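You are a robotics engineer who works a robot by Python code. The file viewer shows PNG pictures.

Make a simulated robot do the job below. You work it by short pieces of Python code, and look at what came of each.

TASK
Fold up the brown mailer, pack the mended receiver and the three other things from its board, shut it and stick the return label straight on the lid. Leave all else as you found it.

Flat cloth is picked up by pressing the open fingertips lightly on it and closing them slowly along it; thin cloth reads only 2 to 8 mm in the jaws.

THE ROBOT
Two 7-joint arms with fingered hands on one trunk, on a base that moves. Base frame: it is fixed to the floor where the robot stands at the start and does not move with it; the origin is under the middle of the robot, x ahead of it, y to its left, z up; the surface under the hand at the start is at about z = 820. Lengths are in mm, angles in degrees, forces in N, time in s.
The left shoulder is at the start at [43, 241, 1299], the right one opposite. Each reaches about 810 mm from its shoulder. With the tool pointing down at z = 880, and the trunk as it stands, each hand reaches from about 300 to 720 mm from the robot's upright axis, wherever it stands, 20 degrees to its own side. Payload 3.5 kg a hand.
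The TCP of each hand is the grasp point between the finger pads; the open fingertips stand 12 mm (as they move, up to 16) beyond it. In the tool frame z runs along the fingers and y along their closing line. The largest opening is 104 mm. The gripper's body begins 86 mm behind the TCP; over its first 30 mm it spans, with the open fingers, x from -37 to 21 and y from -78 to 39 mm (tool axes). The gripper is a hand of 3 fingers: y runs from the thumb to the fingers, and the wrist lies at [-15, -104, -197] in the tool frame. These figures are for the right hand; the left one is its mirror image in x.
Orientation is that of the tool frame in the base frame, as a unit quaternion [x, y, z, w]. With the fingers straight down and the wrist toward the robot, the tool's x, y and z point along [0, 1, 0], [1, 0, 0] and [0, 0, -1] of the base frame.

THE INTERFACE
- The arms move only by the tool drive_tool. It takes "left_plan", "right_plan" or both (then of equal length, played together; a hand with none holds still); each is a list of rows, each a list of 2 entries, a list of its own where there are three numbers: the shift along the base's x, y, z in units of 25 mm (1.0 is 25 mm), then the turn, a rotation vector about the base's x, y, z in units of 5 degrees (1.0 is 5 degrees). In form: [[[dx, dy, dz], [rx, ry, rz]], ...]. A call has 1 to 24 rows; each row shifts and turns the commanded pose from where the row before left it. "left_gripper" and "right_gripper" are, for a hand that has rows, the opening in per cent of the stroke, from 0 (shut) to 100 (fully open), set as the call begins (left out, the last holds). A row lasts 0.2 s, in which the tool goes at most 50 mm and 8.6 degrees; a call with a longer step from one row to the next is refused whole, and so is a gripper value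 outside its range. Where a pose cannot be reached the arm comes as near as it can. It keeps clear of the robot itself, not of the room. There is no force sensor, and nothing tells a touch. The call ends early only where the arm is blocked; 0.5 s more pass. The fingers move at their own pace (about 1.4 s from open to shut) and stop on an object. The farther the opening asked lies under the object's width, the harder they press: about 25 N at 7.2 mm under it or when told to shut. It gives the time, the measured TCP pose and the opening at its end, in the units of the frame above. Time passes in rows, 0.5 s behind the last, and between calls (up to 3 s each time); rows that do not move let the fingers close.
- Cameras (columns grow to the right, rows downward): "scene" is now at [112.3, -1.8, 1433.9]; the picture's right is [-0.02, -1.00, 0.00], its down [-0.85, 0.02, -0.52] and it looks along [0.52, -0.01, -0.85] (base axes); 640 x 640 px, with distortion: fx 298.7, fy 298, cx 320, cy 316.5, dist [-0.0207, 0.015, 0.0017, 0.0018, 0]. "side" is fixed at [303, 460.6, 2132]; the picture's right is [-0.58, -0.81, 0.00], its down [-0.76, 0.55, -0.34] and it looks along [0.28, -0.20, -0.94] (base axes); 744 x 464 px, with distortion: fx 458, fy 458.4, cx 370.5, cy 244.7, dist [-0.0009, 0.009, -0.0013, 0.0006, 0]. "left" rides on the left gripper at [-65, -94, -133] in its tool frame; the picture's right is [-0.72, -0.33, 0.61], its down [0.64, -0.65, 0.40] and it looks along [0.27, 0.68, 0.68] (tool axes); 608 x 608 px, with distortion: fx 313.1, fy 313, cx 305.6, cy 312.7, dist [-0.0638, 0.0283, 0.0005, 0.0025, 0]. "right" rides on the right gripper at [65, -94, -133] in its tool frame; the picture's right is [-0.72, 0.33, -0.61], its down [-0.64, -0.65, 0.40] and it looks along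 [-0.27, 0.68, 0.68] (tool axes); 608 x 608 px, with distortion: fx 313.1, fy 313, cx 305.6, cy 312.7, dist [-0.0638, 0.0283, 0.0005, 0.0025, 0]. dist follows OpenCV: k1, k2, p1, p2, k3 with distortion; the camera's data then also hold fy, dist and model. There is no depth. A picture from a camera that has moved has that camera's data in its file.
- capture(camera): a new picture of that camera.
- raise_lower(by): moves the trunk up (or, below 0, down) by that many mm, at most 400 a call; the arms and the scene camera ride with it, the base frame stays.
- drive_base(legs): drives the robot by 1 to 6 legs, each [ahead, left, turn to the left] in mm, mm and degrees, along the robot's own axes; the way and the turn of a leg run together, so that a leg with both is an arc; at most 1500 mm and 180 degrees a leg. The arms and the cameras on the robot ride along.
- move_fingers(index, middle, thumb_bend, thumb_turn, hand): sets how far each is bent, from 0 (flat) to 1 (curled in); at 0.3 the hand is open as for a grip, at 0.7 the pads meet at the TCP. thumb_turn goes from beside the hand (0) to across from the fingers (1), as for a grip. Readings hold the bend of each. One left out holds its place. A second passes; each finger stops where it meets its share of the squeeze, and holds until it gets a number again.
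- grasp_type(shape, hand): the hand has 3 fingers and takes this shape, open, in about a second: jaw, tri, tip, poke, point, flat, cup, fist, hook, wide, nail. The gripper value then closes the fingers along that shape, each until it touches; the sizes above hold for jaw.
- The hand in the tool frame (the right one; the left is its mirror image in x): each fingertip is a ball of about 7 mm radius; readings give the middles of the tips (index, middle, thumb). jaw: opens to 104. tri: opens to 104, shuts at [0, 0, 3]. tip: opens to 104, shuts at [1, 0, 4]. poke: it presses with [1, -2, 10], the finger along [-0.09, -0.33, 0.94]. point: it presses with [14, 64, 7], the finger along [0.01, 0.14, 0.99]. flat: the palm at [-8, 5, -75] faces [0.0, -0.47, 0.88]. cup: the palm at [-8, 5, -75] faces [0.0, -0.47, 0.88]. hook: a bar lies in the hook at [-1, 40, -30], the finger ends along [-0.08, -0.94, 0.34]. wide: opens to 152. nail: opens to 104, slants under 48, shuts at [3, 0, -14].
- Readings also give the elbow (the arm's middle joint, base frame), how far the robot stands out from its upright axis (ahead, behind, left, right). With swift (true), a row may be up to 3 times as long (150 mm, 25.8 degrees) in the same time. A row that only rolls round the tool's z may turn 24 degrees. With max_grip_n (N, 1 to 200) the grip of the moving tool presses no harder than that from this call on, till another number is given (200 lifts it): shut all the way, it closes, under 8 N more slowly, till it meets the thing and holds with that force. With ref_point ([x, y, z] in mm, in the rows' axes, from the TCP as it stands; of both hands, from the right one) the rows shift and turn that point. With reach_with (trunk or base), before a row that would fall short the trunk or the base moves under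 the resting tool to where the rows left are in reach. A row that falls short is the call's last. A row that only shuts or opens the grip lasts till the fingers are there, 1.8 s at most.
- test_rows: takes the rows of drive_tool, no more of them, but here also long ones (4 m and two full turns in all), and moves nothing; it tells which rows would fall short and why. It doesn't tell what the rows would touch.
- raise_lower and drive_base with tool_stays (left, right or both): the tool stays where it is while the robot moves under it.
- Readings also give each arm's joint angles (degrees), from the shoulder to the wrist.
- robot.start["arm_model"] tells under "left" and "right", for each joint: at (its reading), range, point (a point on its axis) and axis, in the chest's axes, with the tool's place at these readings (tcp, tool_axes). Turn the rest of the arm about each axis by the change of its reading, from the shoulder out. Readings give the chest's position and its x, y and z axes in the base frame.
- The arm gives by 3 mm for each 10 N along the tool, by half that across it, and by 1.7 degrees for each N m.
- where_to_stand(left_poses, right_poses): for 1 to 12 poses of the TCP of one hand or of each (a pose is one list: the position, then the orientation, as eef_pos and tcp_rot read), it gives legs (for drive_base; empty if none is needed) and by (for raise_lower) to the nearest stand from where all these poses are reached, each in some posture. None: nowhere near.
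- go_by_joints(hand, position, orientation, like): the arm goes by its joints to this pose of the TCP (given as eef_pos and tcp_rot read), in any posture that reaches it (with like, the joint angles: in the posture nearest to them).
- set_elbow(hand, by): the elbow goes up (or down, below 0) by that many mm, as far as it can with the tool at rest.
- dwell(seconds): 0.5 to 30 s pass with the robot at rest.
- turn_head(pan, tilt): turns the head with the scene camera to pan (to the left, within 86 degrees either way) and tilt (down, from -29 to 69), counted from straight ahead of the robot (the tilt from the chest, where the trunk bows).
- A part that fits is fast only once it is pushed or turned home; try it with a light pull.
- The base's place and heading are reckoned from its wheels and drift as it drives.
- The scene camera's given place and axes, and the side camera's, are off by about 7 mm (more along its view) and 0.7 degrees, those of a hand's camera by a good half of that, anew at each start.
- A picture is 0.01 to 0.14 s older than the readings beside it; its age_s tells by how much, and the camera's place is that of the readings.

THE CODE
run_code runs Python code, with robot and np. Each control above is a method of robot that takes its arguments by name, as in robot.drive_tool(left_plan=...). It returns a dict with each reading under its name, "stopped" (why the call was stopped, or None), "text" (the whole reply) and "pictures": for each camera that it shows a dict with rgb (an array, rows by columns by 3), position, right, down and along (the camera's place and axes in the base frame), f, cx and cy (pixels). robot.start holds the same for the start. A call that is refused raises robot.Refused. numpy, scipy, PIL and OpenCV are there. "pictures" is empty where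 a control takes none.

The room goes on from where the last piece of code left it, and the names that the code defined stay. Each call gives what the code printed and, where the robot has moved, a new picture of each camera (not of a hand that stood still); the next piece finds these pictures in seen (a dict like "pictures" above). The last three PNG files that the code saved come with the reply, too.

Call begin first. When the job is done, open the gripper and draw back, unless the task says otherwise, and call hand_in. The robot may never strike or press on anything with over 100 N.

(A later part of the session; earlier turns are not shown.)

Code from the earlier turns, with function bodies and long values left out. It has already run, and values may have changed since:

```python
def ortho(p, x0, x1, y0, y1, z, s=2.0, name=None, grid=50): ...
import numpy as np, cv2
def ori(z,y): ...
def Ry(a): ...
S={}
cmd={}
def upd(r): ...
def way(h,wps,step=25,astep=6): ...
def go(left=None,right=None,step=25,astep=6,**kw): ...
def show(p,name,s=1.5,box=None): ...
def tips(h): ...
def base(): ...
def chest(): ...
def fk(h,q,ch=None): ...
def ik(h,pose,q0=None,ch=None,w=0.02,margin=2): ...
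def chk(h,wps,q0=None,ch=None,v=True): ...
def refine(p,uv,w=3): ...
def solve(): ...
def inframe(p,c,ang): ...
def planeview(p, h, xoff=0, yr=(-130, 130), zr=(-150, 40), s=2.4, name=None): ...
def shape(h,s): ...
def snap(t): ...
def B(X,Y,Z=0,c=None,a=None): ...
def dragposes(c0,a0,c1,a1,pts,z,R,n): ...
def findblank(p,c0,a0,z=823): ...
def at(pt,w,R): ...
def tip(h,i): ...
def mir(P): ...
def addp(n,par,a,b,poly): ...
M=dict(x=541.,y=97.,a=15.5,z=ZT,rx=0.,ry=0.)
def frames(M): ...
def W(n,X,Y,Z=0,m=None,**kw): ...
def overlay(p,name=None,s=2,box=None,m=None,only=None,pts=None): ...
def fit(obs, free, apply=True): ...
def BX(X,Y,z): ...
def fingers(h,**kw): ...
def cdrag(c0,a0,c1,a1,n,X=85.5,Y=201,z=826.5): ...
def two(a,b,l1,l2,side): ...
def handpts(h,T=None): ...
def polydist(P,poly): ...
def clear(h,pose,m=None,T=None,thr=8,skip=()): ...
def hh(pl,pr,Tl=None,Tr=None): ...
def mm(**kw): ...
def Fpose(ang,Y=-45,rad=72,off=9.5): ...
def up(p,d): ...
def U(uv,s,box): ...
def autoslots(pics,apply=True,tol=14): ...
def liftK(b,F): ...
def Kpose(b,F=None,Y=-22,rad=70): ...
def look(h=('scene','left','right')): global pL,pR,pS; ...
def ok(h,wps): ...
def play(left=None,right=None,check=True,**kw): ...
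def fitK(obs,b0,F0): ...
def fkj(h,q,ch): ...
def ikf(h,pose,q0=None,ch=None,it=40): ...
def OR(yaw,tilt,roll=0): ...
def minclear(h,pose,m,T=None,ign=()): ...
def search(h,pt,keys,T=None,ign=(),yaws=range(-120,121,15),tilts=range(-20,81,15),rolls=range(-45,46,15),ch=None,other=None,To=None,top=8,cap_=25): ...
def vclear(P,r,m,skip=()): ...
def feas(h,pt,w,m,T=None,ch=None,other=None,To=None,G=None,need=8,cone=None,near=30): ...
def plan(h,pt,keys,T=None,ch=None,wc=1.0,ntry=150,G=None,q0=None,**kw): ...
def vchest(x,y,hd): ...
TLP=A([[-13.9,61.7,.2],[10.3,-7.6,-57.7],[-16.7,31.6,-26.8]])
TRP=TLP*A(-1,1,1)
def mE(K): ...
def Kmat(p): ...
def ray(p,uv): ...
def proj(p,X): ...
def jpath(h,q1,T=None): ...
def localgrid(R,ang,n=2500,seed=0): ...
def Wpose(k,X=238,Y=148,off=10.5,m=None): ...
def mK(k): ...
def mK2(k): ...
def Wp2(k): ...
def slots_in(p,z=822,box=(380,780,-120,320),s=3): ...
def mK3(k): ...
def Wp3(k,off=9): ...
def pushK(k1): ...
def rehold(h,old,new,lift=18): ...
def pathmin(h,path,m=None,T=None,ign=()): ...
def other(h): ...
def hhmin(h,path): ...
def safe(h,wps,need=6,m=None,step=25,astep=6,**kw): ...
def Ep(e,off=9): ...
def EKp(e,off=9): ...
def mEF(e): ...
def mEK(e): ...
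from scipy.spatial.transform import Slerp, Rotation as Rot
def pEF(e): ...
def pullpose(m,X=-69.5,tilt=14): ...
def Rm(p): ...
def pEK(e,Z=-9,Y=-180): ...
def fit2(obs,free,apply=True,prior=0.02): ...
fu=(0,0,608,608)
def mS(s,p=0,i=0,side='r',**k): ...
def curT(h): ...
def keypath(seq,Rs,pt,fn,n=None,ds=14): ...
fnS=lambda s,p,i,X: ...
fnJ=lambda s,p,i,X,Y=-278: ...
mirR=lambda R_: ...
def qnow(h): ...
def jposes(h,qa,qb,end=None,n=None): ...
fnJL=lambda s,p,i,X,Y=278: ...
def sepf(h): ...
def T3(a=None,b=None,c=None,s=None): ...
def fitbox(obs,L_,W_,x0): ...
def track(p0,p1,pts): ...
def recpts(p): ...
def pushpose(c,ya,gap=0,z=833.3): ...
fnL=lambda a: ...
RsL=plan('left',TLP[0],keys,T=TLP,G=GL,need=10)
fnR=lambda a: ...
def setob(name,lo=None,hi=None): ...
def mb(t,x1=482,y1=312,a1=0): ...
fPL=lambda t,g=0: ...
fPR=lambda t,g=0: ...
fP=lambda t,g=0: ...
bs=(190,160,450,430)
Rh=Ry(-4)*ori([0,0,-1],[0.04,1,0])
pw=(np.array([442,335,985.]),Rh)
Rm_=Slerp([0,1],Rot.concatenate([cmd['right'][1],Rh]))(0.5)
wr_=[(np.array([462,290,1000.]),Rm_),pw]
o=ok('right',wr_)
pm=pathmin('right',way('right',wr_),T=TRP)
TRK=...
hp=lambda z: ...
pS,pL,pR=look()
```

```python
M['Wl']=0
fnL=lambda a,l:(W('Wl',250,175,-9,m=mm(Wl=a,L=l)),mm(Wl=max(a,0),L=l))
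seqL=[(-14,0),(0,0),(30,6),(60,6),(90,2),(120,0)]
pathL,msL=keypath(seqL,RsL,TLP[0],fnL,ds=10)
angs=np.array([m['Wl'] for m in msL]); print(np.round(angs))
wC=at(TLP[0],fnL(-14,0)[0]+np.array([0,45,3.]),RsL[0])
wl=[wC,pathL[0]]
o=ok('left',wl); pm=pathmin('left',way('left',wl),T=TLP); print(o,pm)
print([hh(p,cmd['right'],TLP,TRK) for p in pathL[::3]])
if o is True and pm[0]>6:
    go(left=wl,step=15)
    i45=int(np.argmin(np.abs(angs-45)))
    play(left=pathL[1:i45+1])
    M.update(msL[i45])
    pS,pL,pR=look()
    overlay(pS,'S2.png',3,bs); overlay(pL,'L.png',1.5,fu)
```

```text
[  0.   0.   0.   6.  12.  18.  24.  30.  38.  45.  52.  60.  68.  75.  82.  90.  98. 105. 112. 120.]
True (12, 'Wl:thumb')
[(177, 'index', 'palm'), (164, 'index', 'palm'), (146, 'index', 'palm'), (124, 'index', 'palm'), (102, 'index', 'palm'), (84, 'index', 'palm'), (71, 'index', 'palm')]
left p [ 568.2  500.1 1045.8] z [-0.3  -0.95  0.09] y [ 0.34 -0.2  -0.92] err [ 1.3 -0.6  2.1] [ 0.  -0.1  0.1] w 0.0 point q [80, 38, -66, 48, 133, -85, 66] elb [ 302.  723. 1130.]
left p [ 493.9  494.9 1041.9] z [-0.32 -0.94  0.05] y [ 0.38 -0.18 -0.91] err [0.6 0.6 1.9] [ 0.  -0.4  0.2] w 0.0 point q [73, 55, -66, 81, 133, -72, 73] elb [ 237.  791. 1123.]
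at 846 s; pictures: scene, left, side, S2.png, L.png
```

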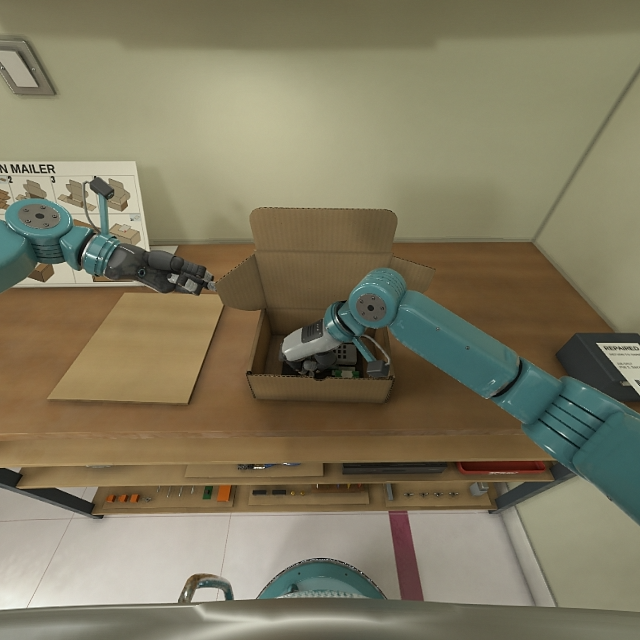

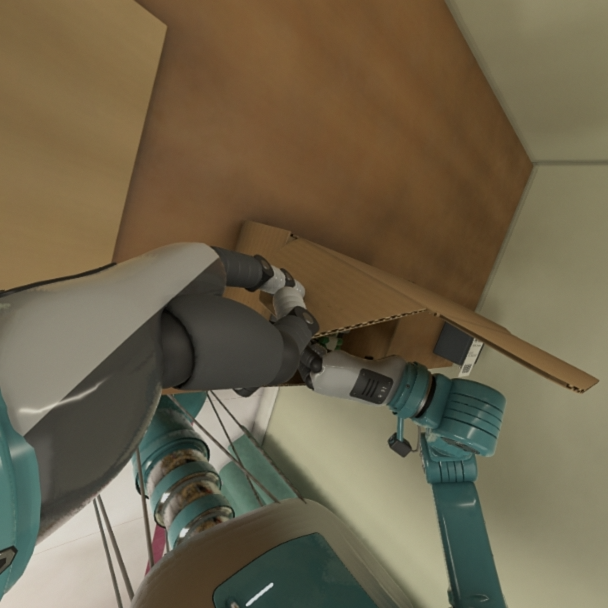

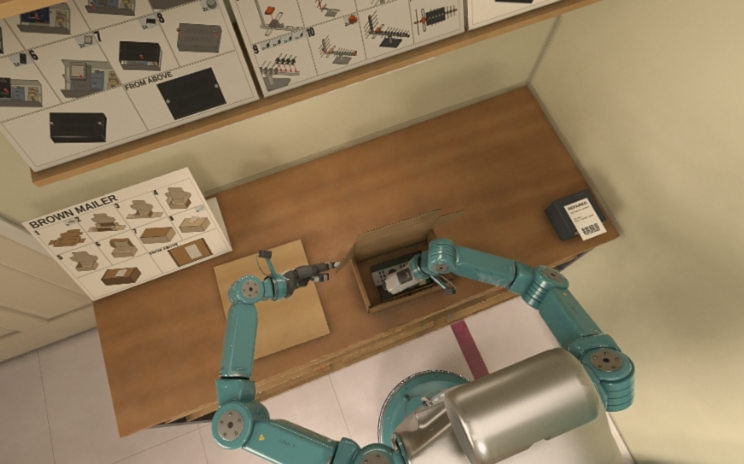

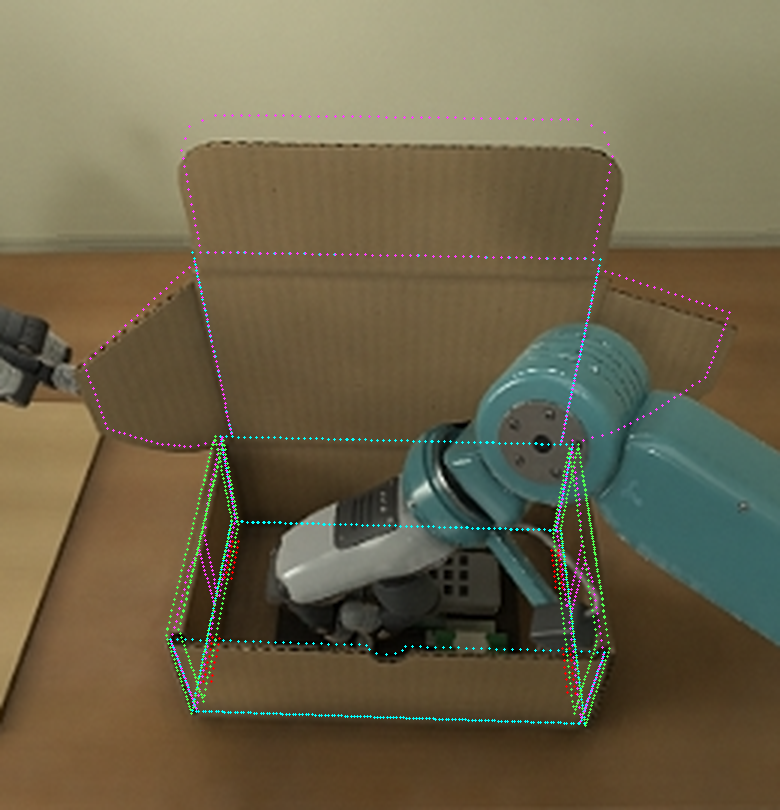

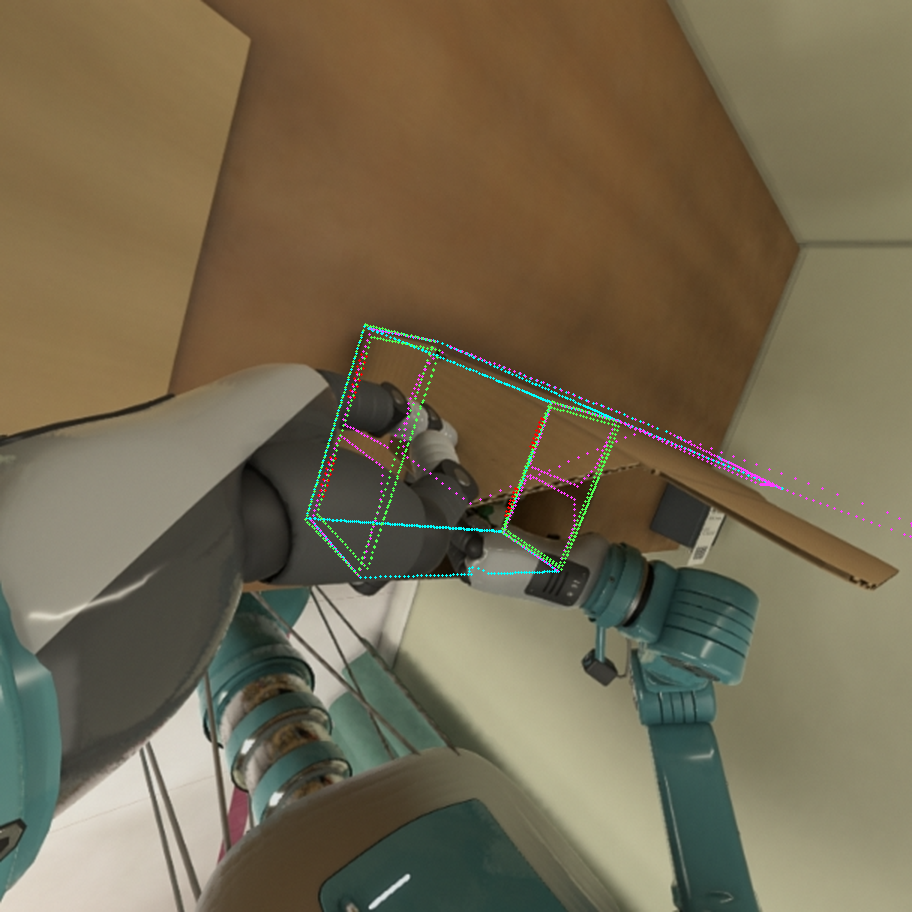

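```python
obs=[(pS,'L',319.5,111.5,U((193,269),3,bs)),(pS,'L',319.5,-111.5,U((609,275),3,bs)),(pS,'Wl',286,190,U((73,372),3,bs)),(pS,'Wr',286,-190,U((737,327),3,bs)),
(pL,'L',319.5,111.5,U((655,470),1.5,fu))]
fit2(obs,['L','Wl'])
Lc=M['L']
seq2=[(45,Lc-2),(60,Lc),(90,Lc-3)]
R45=Slerp([0,1],Rot.concatenate([RsL[2],RsL[3]]))(0.5)
p2,m2=keypath(seq2,[R45,RsL[3],RsL[4]],TLP[0],fnL,ds=8)
print([hh(p,cmd['right'],TLP,TRK)[0] for p in p2])
play(left=p2)
M.update(m2[-1])
pS,pL,pR=look()
overlay(pS,'S2.png',3,bs); overlay(pL,'L.png',1.5,fu)
```

```text
{'L': np.float64(11.6), 'Wl': np.float64(35.7)} res [-1.6  0.5 -1.8  1.  -0.7  0.4 -1.2  0.2 -4.6 -3.6]
[121, 115, 109, 103, 96, 88, 82, 75]
left p [ 448.9  442.7 1026.1] z [-0.11 -0.99 -0.05] y [ 0.64 -0.03 -0.76] err [0.4 0.4 3.1] [-0.1 -0.3  0.5] w 0.0 point q [67, 67, -71, 115, 113, -34, 87] elb [ 180.  827. 1131.]
at 848 s; pictures: scene, left, side, S2.png, L.png
```

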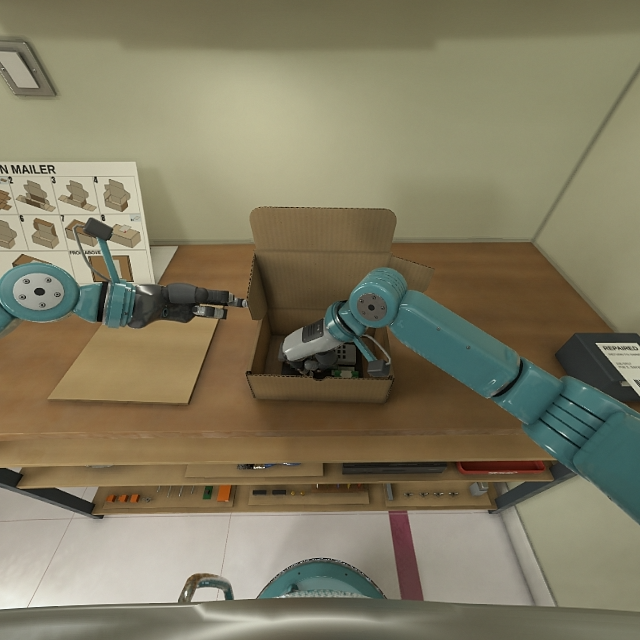

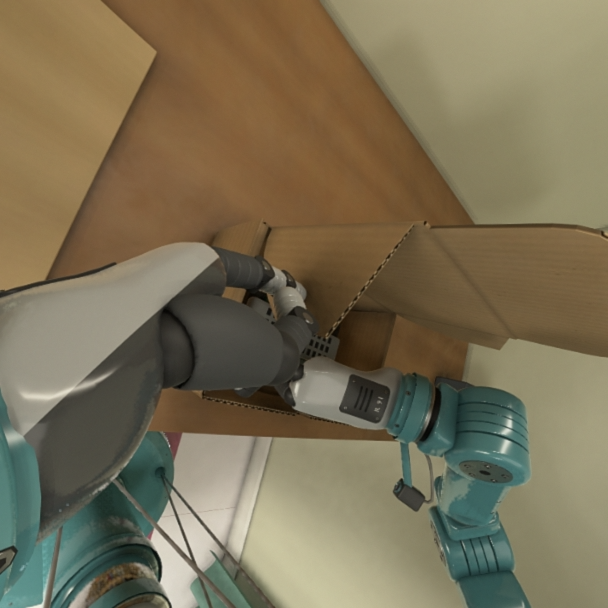

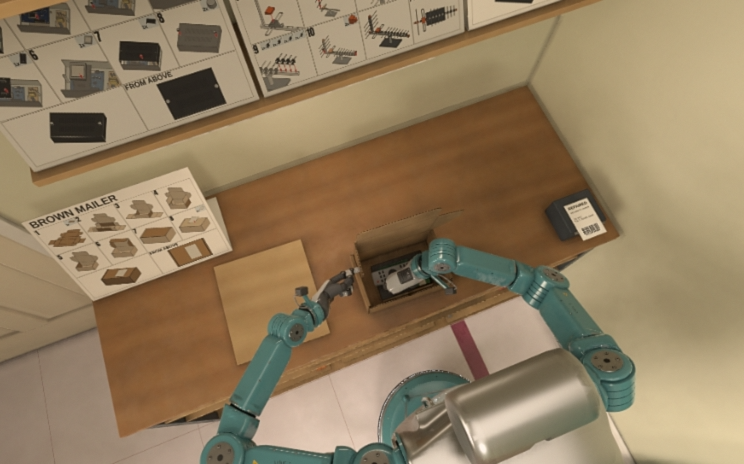

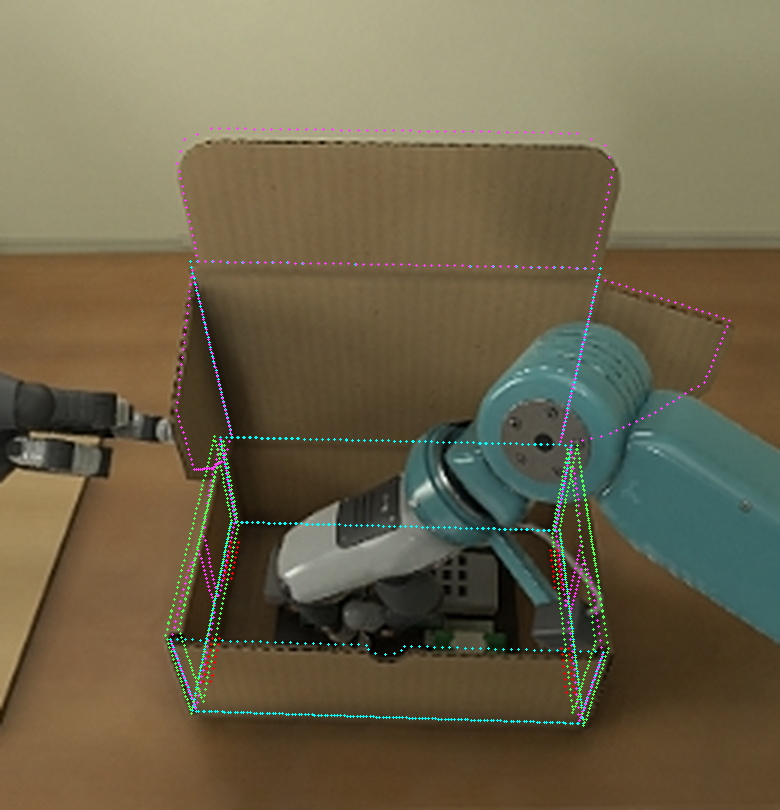

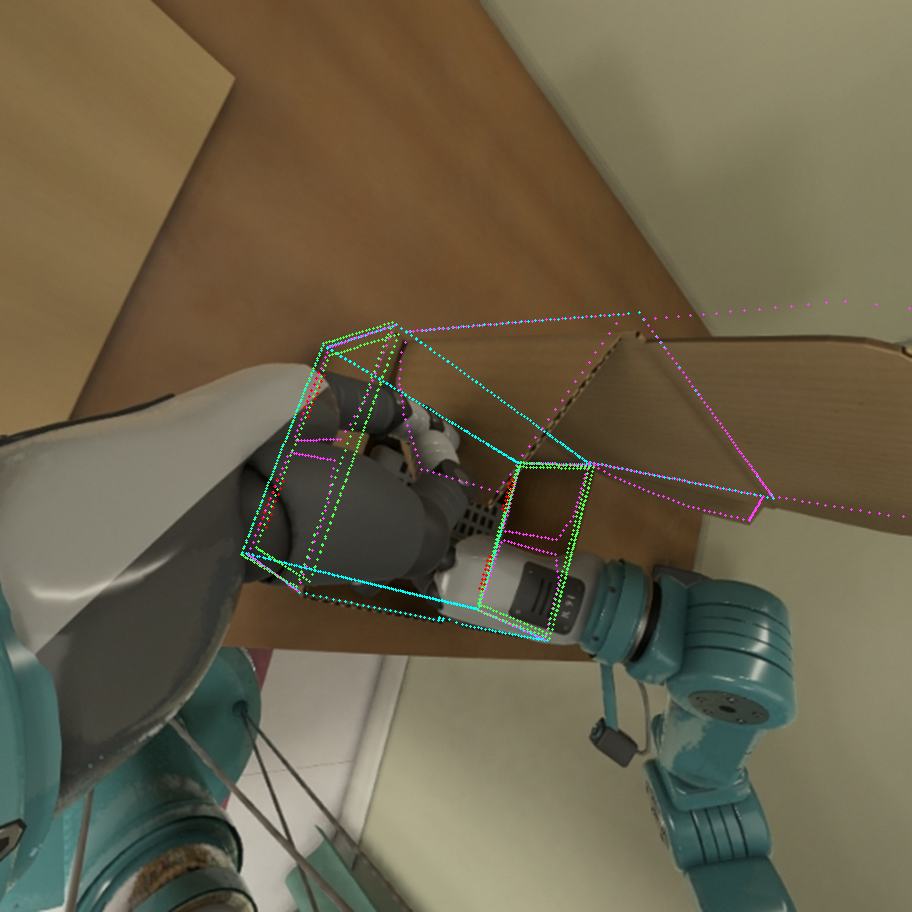

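```python
seq3=[(90,8.6),(105,9),(118,8.5)]
p3,m3=keypath(seq3,[RsL[4]]*3,TLP[0],fnL,ds=6)
print([hh(p,cmd['right'],TLP,TRK)[0] for p in p3])
play(left=p3[1:])
M.update(m3[-1])
pS1,pL1,_=look(); M1=dict(M)
overlay(pS1,'S1.png',3,bs)
seq4=[(118,8.5),(95,8.5),(66,8.5)]
p4,m4=keypath(seq4,[RsL[4]]*3,TLP[0],fnL,ds=10)
play(left=p4[1:])
M['Wl']=86
pS,pL,pR=look()
overlay(pS,'S2.png',3,bs); overlay(pL,'L.png',1.5,fu)
```

```text
[75, 71, 66, 63, 60, 58, 57]
left p [ 451.7  411.  1024.3] z [-0.11 -0.99 -0.05] y [ 0.64 -0.03 -0.77] err [ 1.  -0.3  0.7] [ 0.  -0.1  0.4] w 95.8 point q [69, 63, -74, 116, 105, -33, 97] elb [ 201.  814. 1123.]
left p [ 458.7  465.9 1026.6] z [-0.12 -0.99 -0.05] y [ 0.64 -0.03 -0.77] err [ 0.  -1.   2.3] [-0.1 -0.1  0.2] w 0.0 point q [65, 68, -67, 111, 119, -38, 80] elb [ 174.  829. 1134.]
at 851 s; pictures: scene, left, side, S1.png, S2.png, L.png
```

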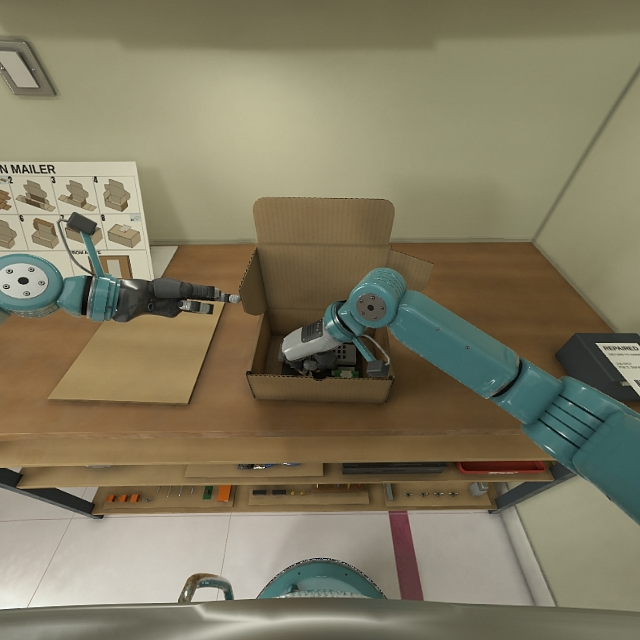

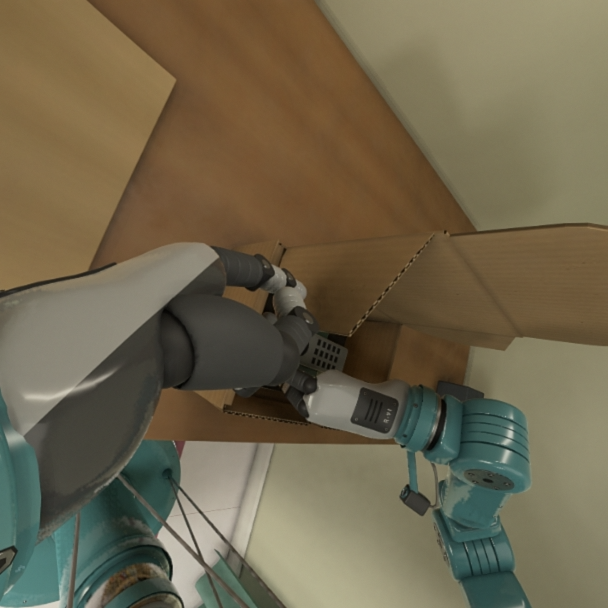

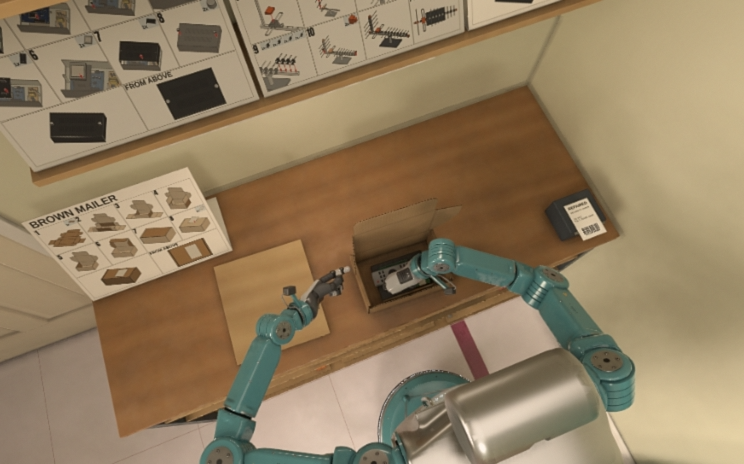

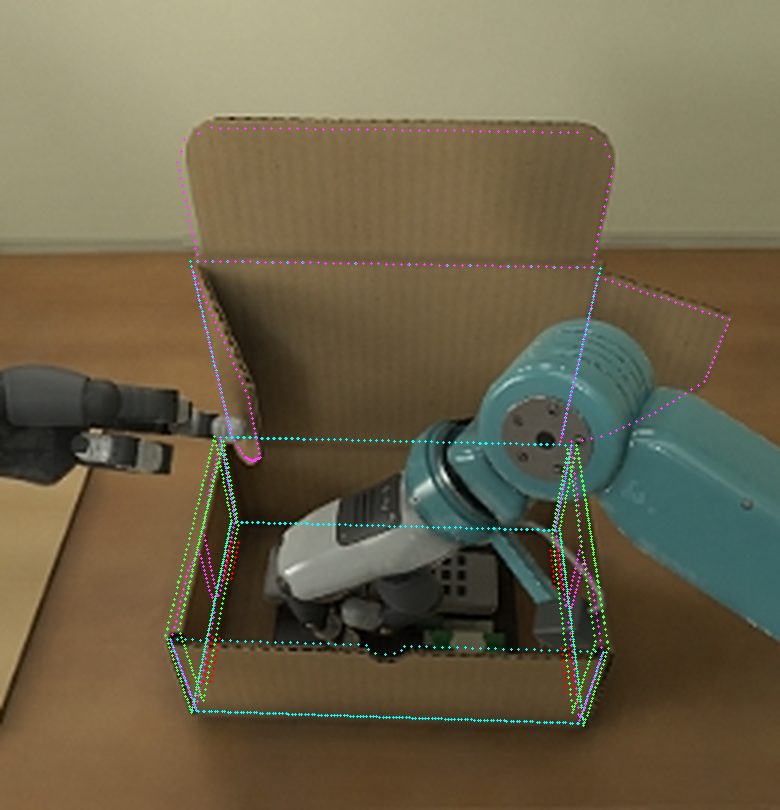

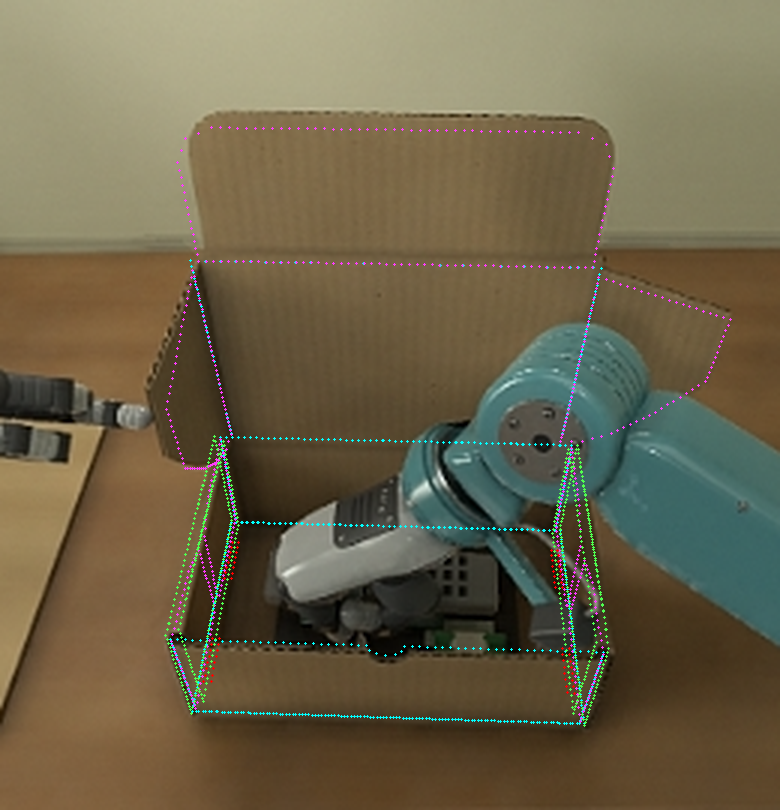

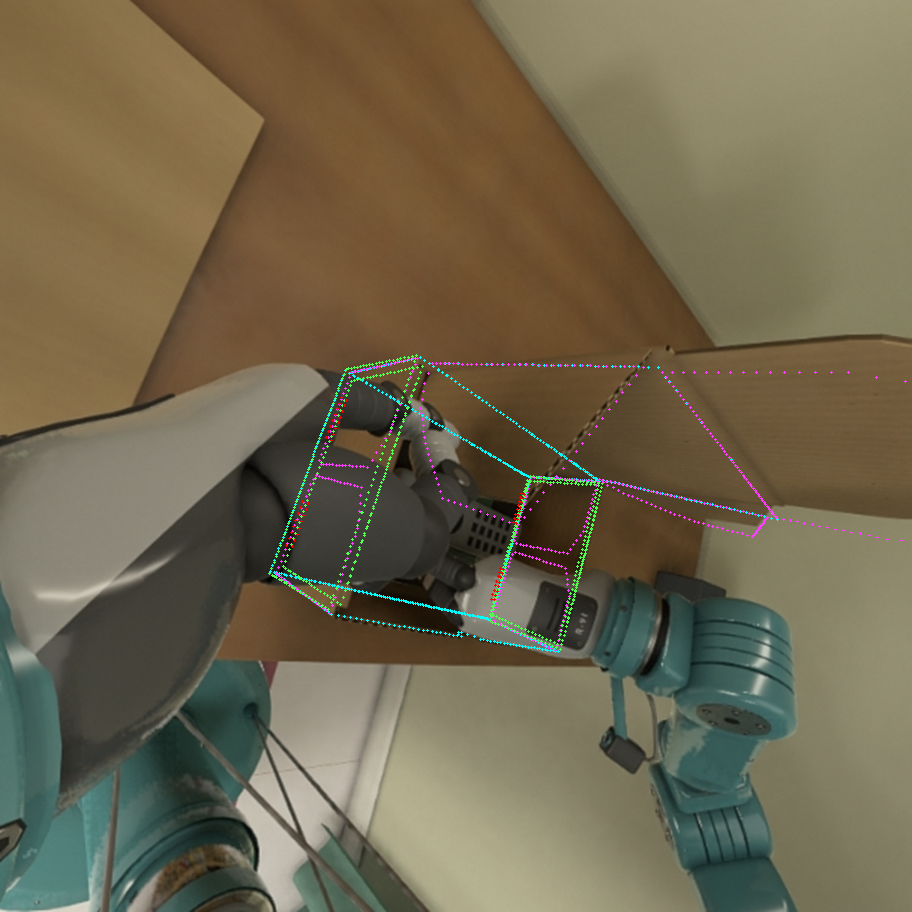

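```python
go(left=[up(cmd['left'],np.array([-5,25,0.]))],step=12)
r=robot.dwell(seconds=2); upd(r)
pS,pL,pR=look()
M['Wl']=74; M['L']=5.5
overlay(pS,'S2.png',3,bs); overlay(pL,'L.png',1.5,fu)
```

```text
left p [ 453.9  490.6 1026.6] z [-0.11 -0.99 -0.05] y [ 0.64 -0.03 -0.77] err [ 0.2 -1.4  2.3] [-0.1 -0.2  0.3] w 0.0 point q [62, 72, -65, 110, 124, -40, 74] elb [ 160.  839. 1134.]
at 854 s; pictures: scene, left, side, S2.png, L.png
```

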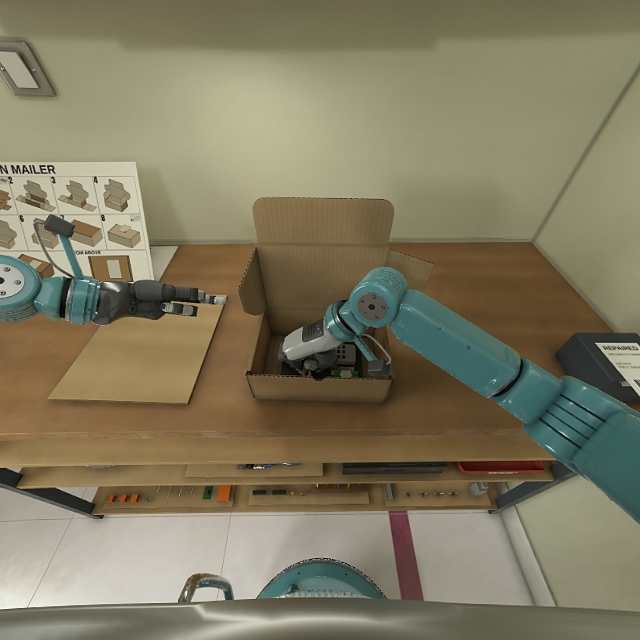

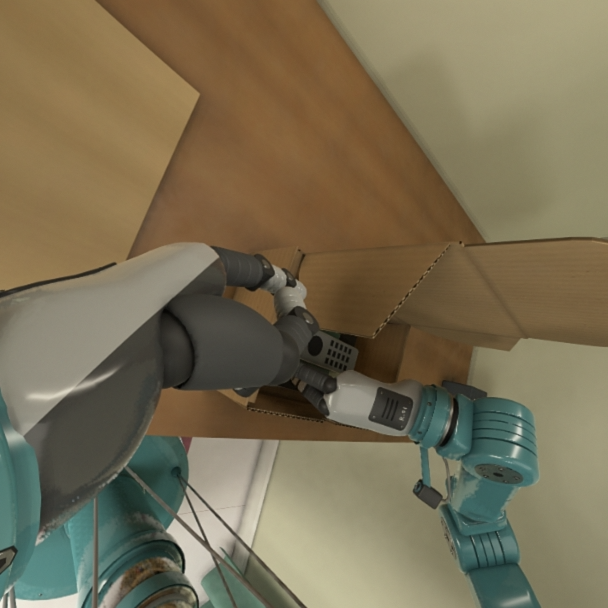

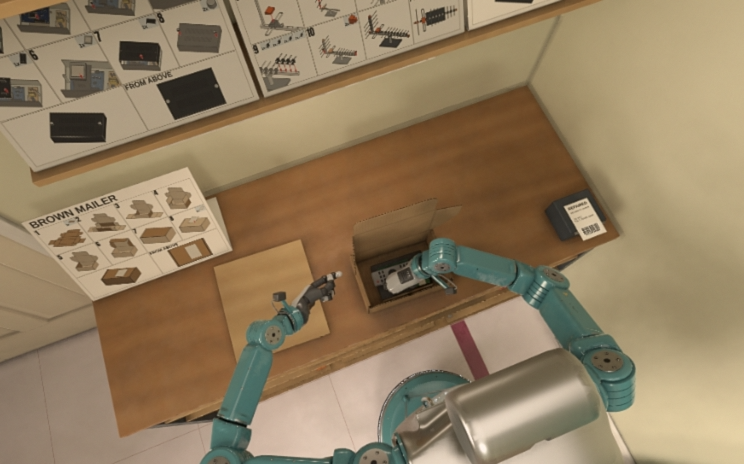

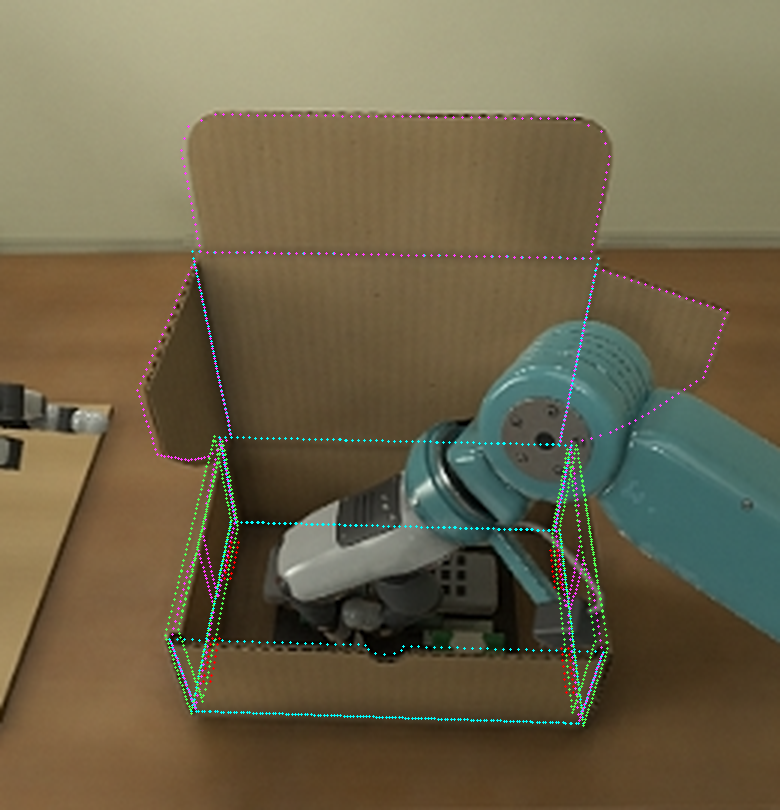

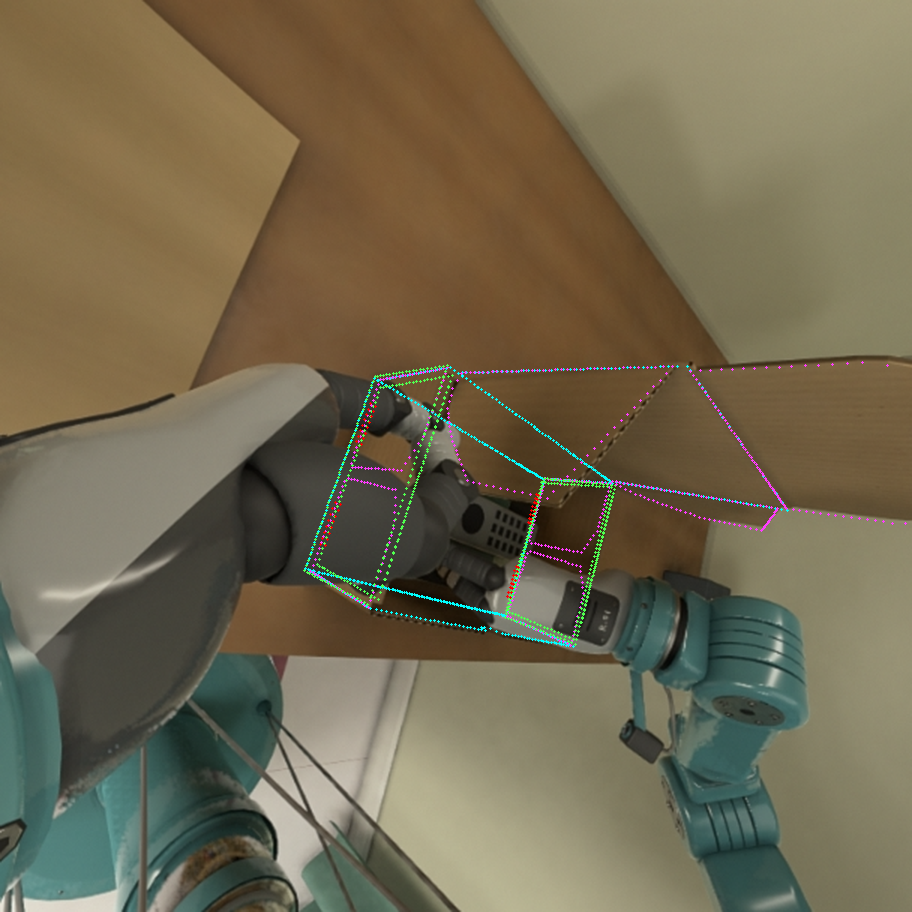

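```python
M['y']-=1.5
seq3=[(70,5.5),(90,6),(110,6),(130,5)]
p3,m3=keypath(seq3,[RsL[4]]*4,TLP[0],fnL,ds=7)
print([hh(p,cmd['right'],TLP,TRK)[0] for p in p3], clear('left',p3[-1],m3[-1],TLP,thr=20))
go(left=[p3[0]],step=12)
play(left=p3[1:])
M.update(m3[-1])
pS1,pL1,_=look(); M1=dict(M)
overlay(pS1,'S1.png',3,bs)
seq4=[(130,5),(100,5.5),(66,5.5)]
p4,m4=keypath(seq4,[RsL[4]]*3,TLP[0],fnL,ds=10)
play(left=p4[1:])
M['Wl']=88
pS,pL,pR=look()
overlay(pS,'S2.png',3,bs); overlay(pL,'L.png',1.5,fu)
```

```text
[98, 92, 87, 82, 77, 73, 69, 66, 63, 62, 61, 61, 61] {'Wl:index': 1}
left p [ 459.8  460.6 1030. ] z [-0.12 -0.99 -0.05] y [ 0.64 -0.04 -0.77] err [-0.6 -1.   2.6] [-0.1 -0.2  0.2] w 0.0 point q [68, 68, -70, 111, 119, -38, 82] elb [ 179.  826. 1133.]
left p [ 459.6  399.3 1029.6] z [-0.11 -0.99 -0.05] y [ 0.64 -0.03 -0.77] err [-1.2  1.9  1.5] [ 0.  -0.1  0.4] w 0.0 point q [72, 60, -75, 114, 103, -33, 100] elb [ 215.  806. 1126.]
left p [ 463.9  466.2 1030.1] z [-0.12 -0.99 -0.05] y [ 0.64 -0.03 -0.77] err [1.1 0.9 2.5] [-0.1 -0.1  0.3] w 0.0 point q [66, 68, -68, 110, 119, -39, 81] elb [ 179.  827. 1128.]
at 861 s; pictures: scene, left, side, S1.png, S2.png, L.png
```

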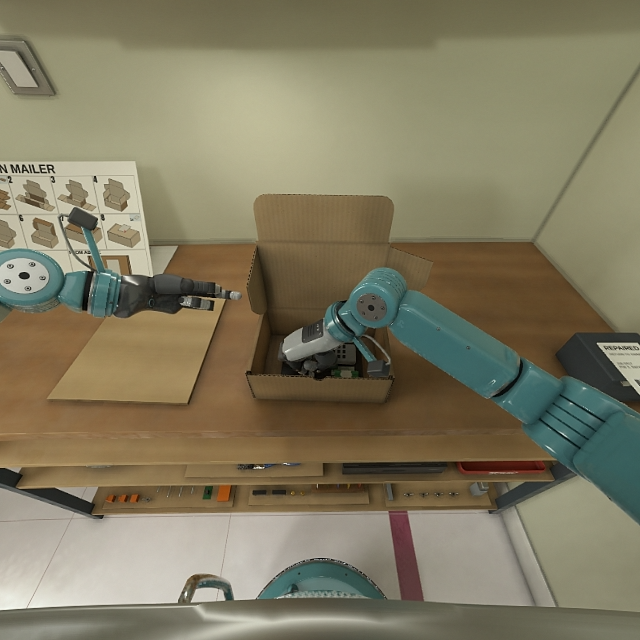

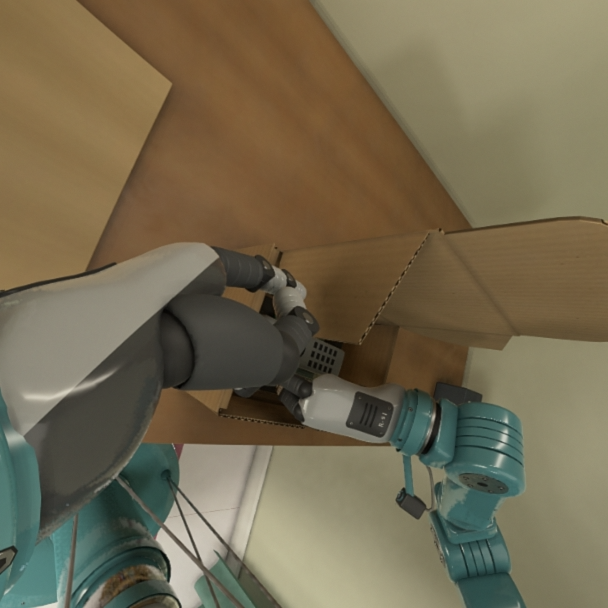

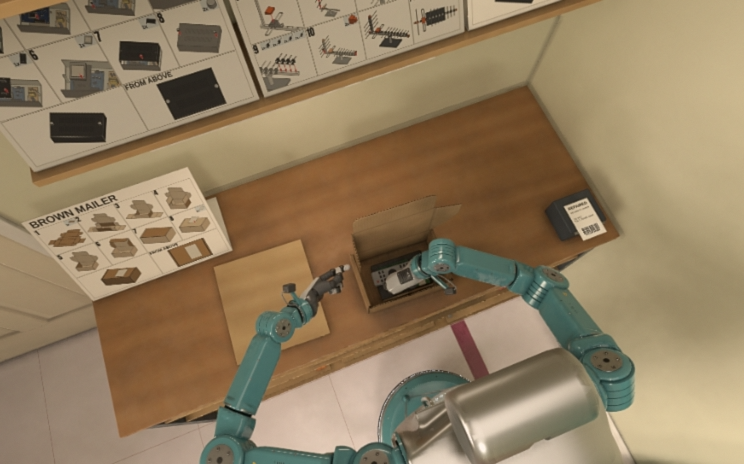

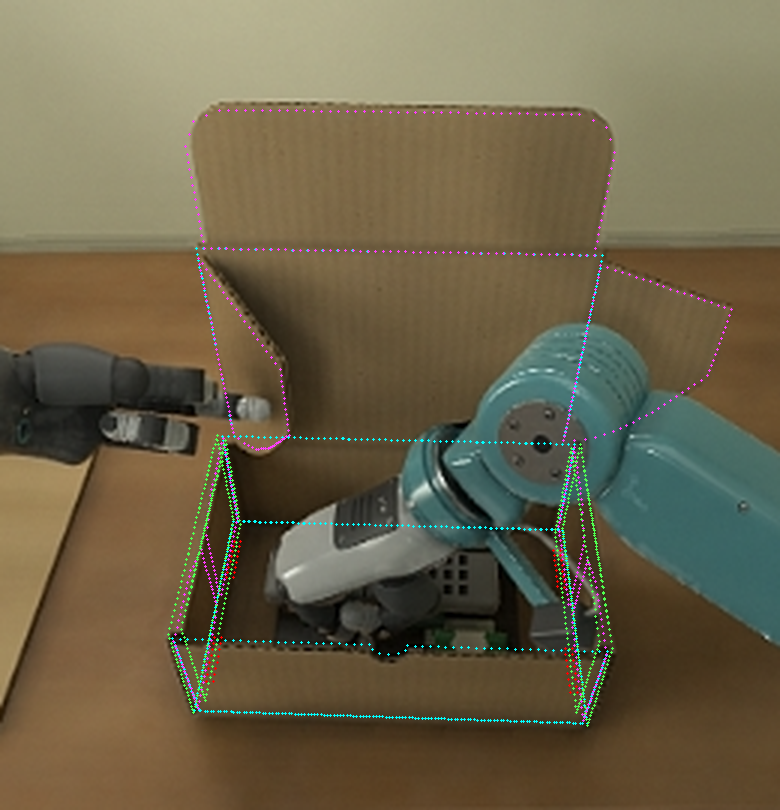

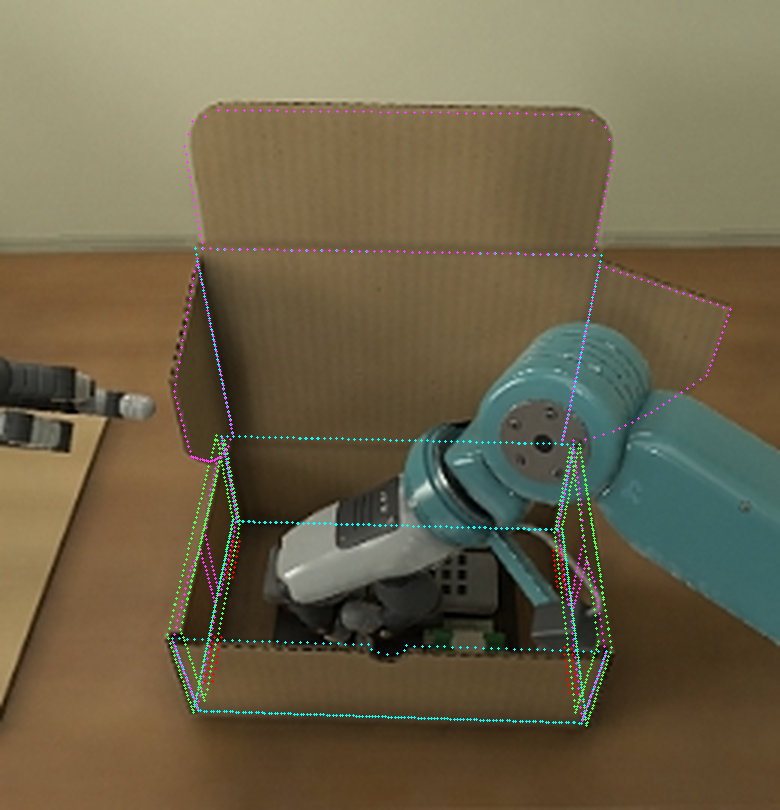

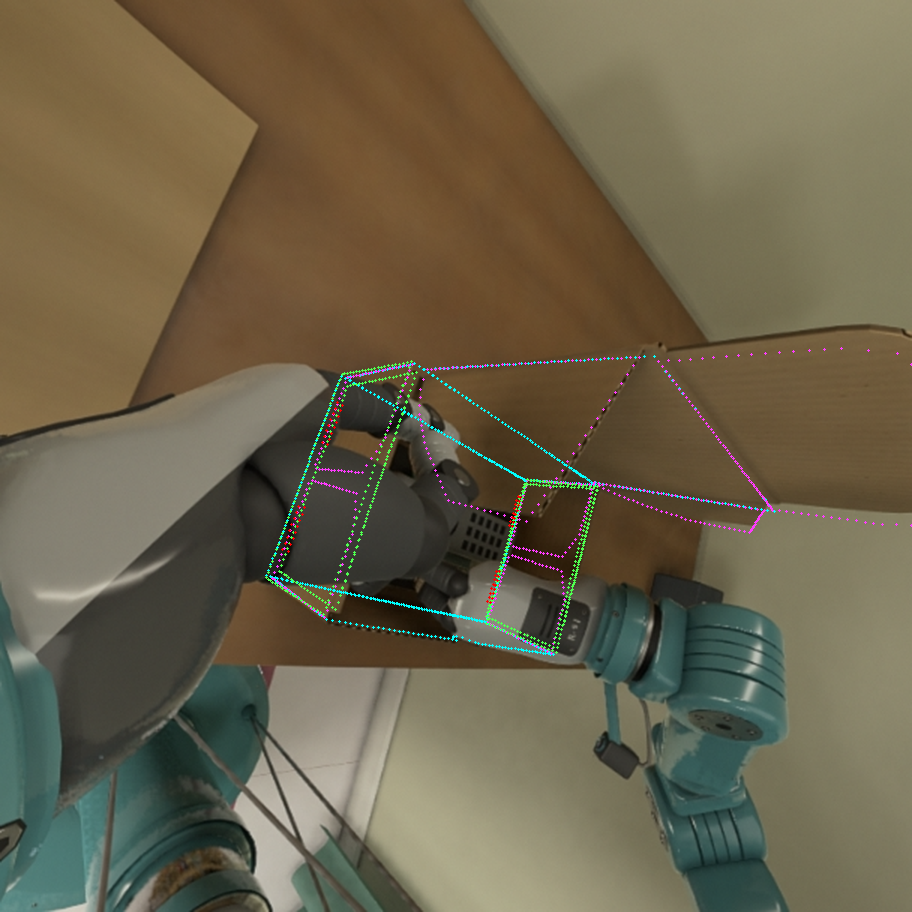

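```python
seq3=[(66,4),(90,4),(110,4),(133,4)]
p3,m3=keypath(seq3,[RsL[4]]*4,TLP[0],fnL,ds=9)
play(left=p3[1:])
p4,m4=keypath([(133,4),(100,4),(70,4)],[RsL[4]]*3,TLP[0],fnL,ds=10)
play(left=p4[1:])
go(left=[up(cmd['left'],np.array([-15,50,10.]))])
go(right=[hp(870),hp(985)],step=15)
M['Wl']=90; M['L']=3.5
pS,pL,pR=look()
overlay(pS,'S2.png',3,bs); overlay(pR,'R.png',1.5,fu)
```

```text
left p [ 464.2  392.9 1029.6] z [-0.11 -0.99 -0.05] y [ 0.64 -0.03 -0.77] err [ 0.2 -1.5  0.4] [ 0.1 -0.1  0.3] w 95.9 point q [73, 59, -76, 114, 102, -33, 100] elb [ 225.  801. 1126.]
left p [ 463.3  460.9 1029.6] z [-0.11 -0.99 -0.05] y [ 0.64 -0.03 -0.77] err [ 0.8 -0.5  0.6] [-0.1 -0.2  0.4] w 0.0 point q [67, 67, -69, 111, 118, -38, 82] elb [ 182.  826. 1130.]
left p [ 447.7  510.3 1039. ] z [-0.11 -0.99 -0.05] y [ 0.64 -0.03 -0.77] err [ 0.2 -1.2 -0. ] [-0.1 -0.2  0.4] w 0.0 point q [63, 75, -64, 110, 128, -43, 72] elb [ 146.  842. 1148.]
right p [440.  342.7 989.6] z [ 0.08  0.   -1.  ] y [0.04 1.   0.  ] err [-0.8 -0.4  1.4] [ 0.1 -0.4 -0.1] w 0.1 poke q [66, 15, -51, 101, 70, -85, -20] elb [ 316.   21. 1053.]
at 869 s; pictures: scene, right, left, side, S2.png, R.png
```

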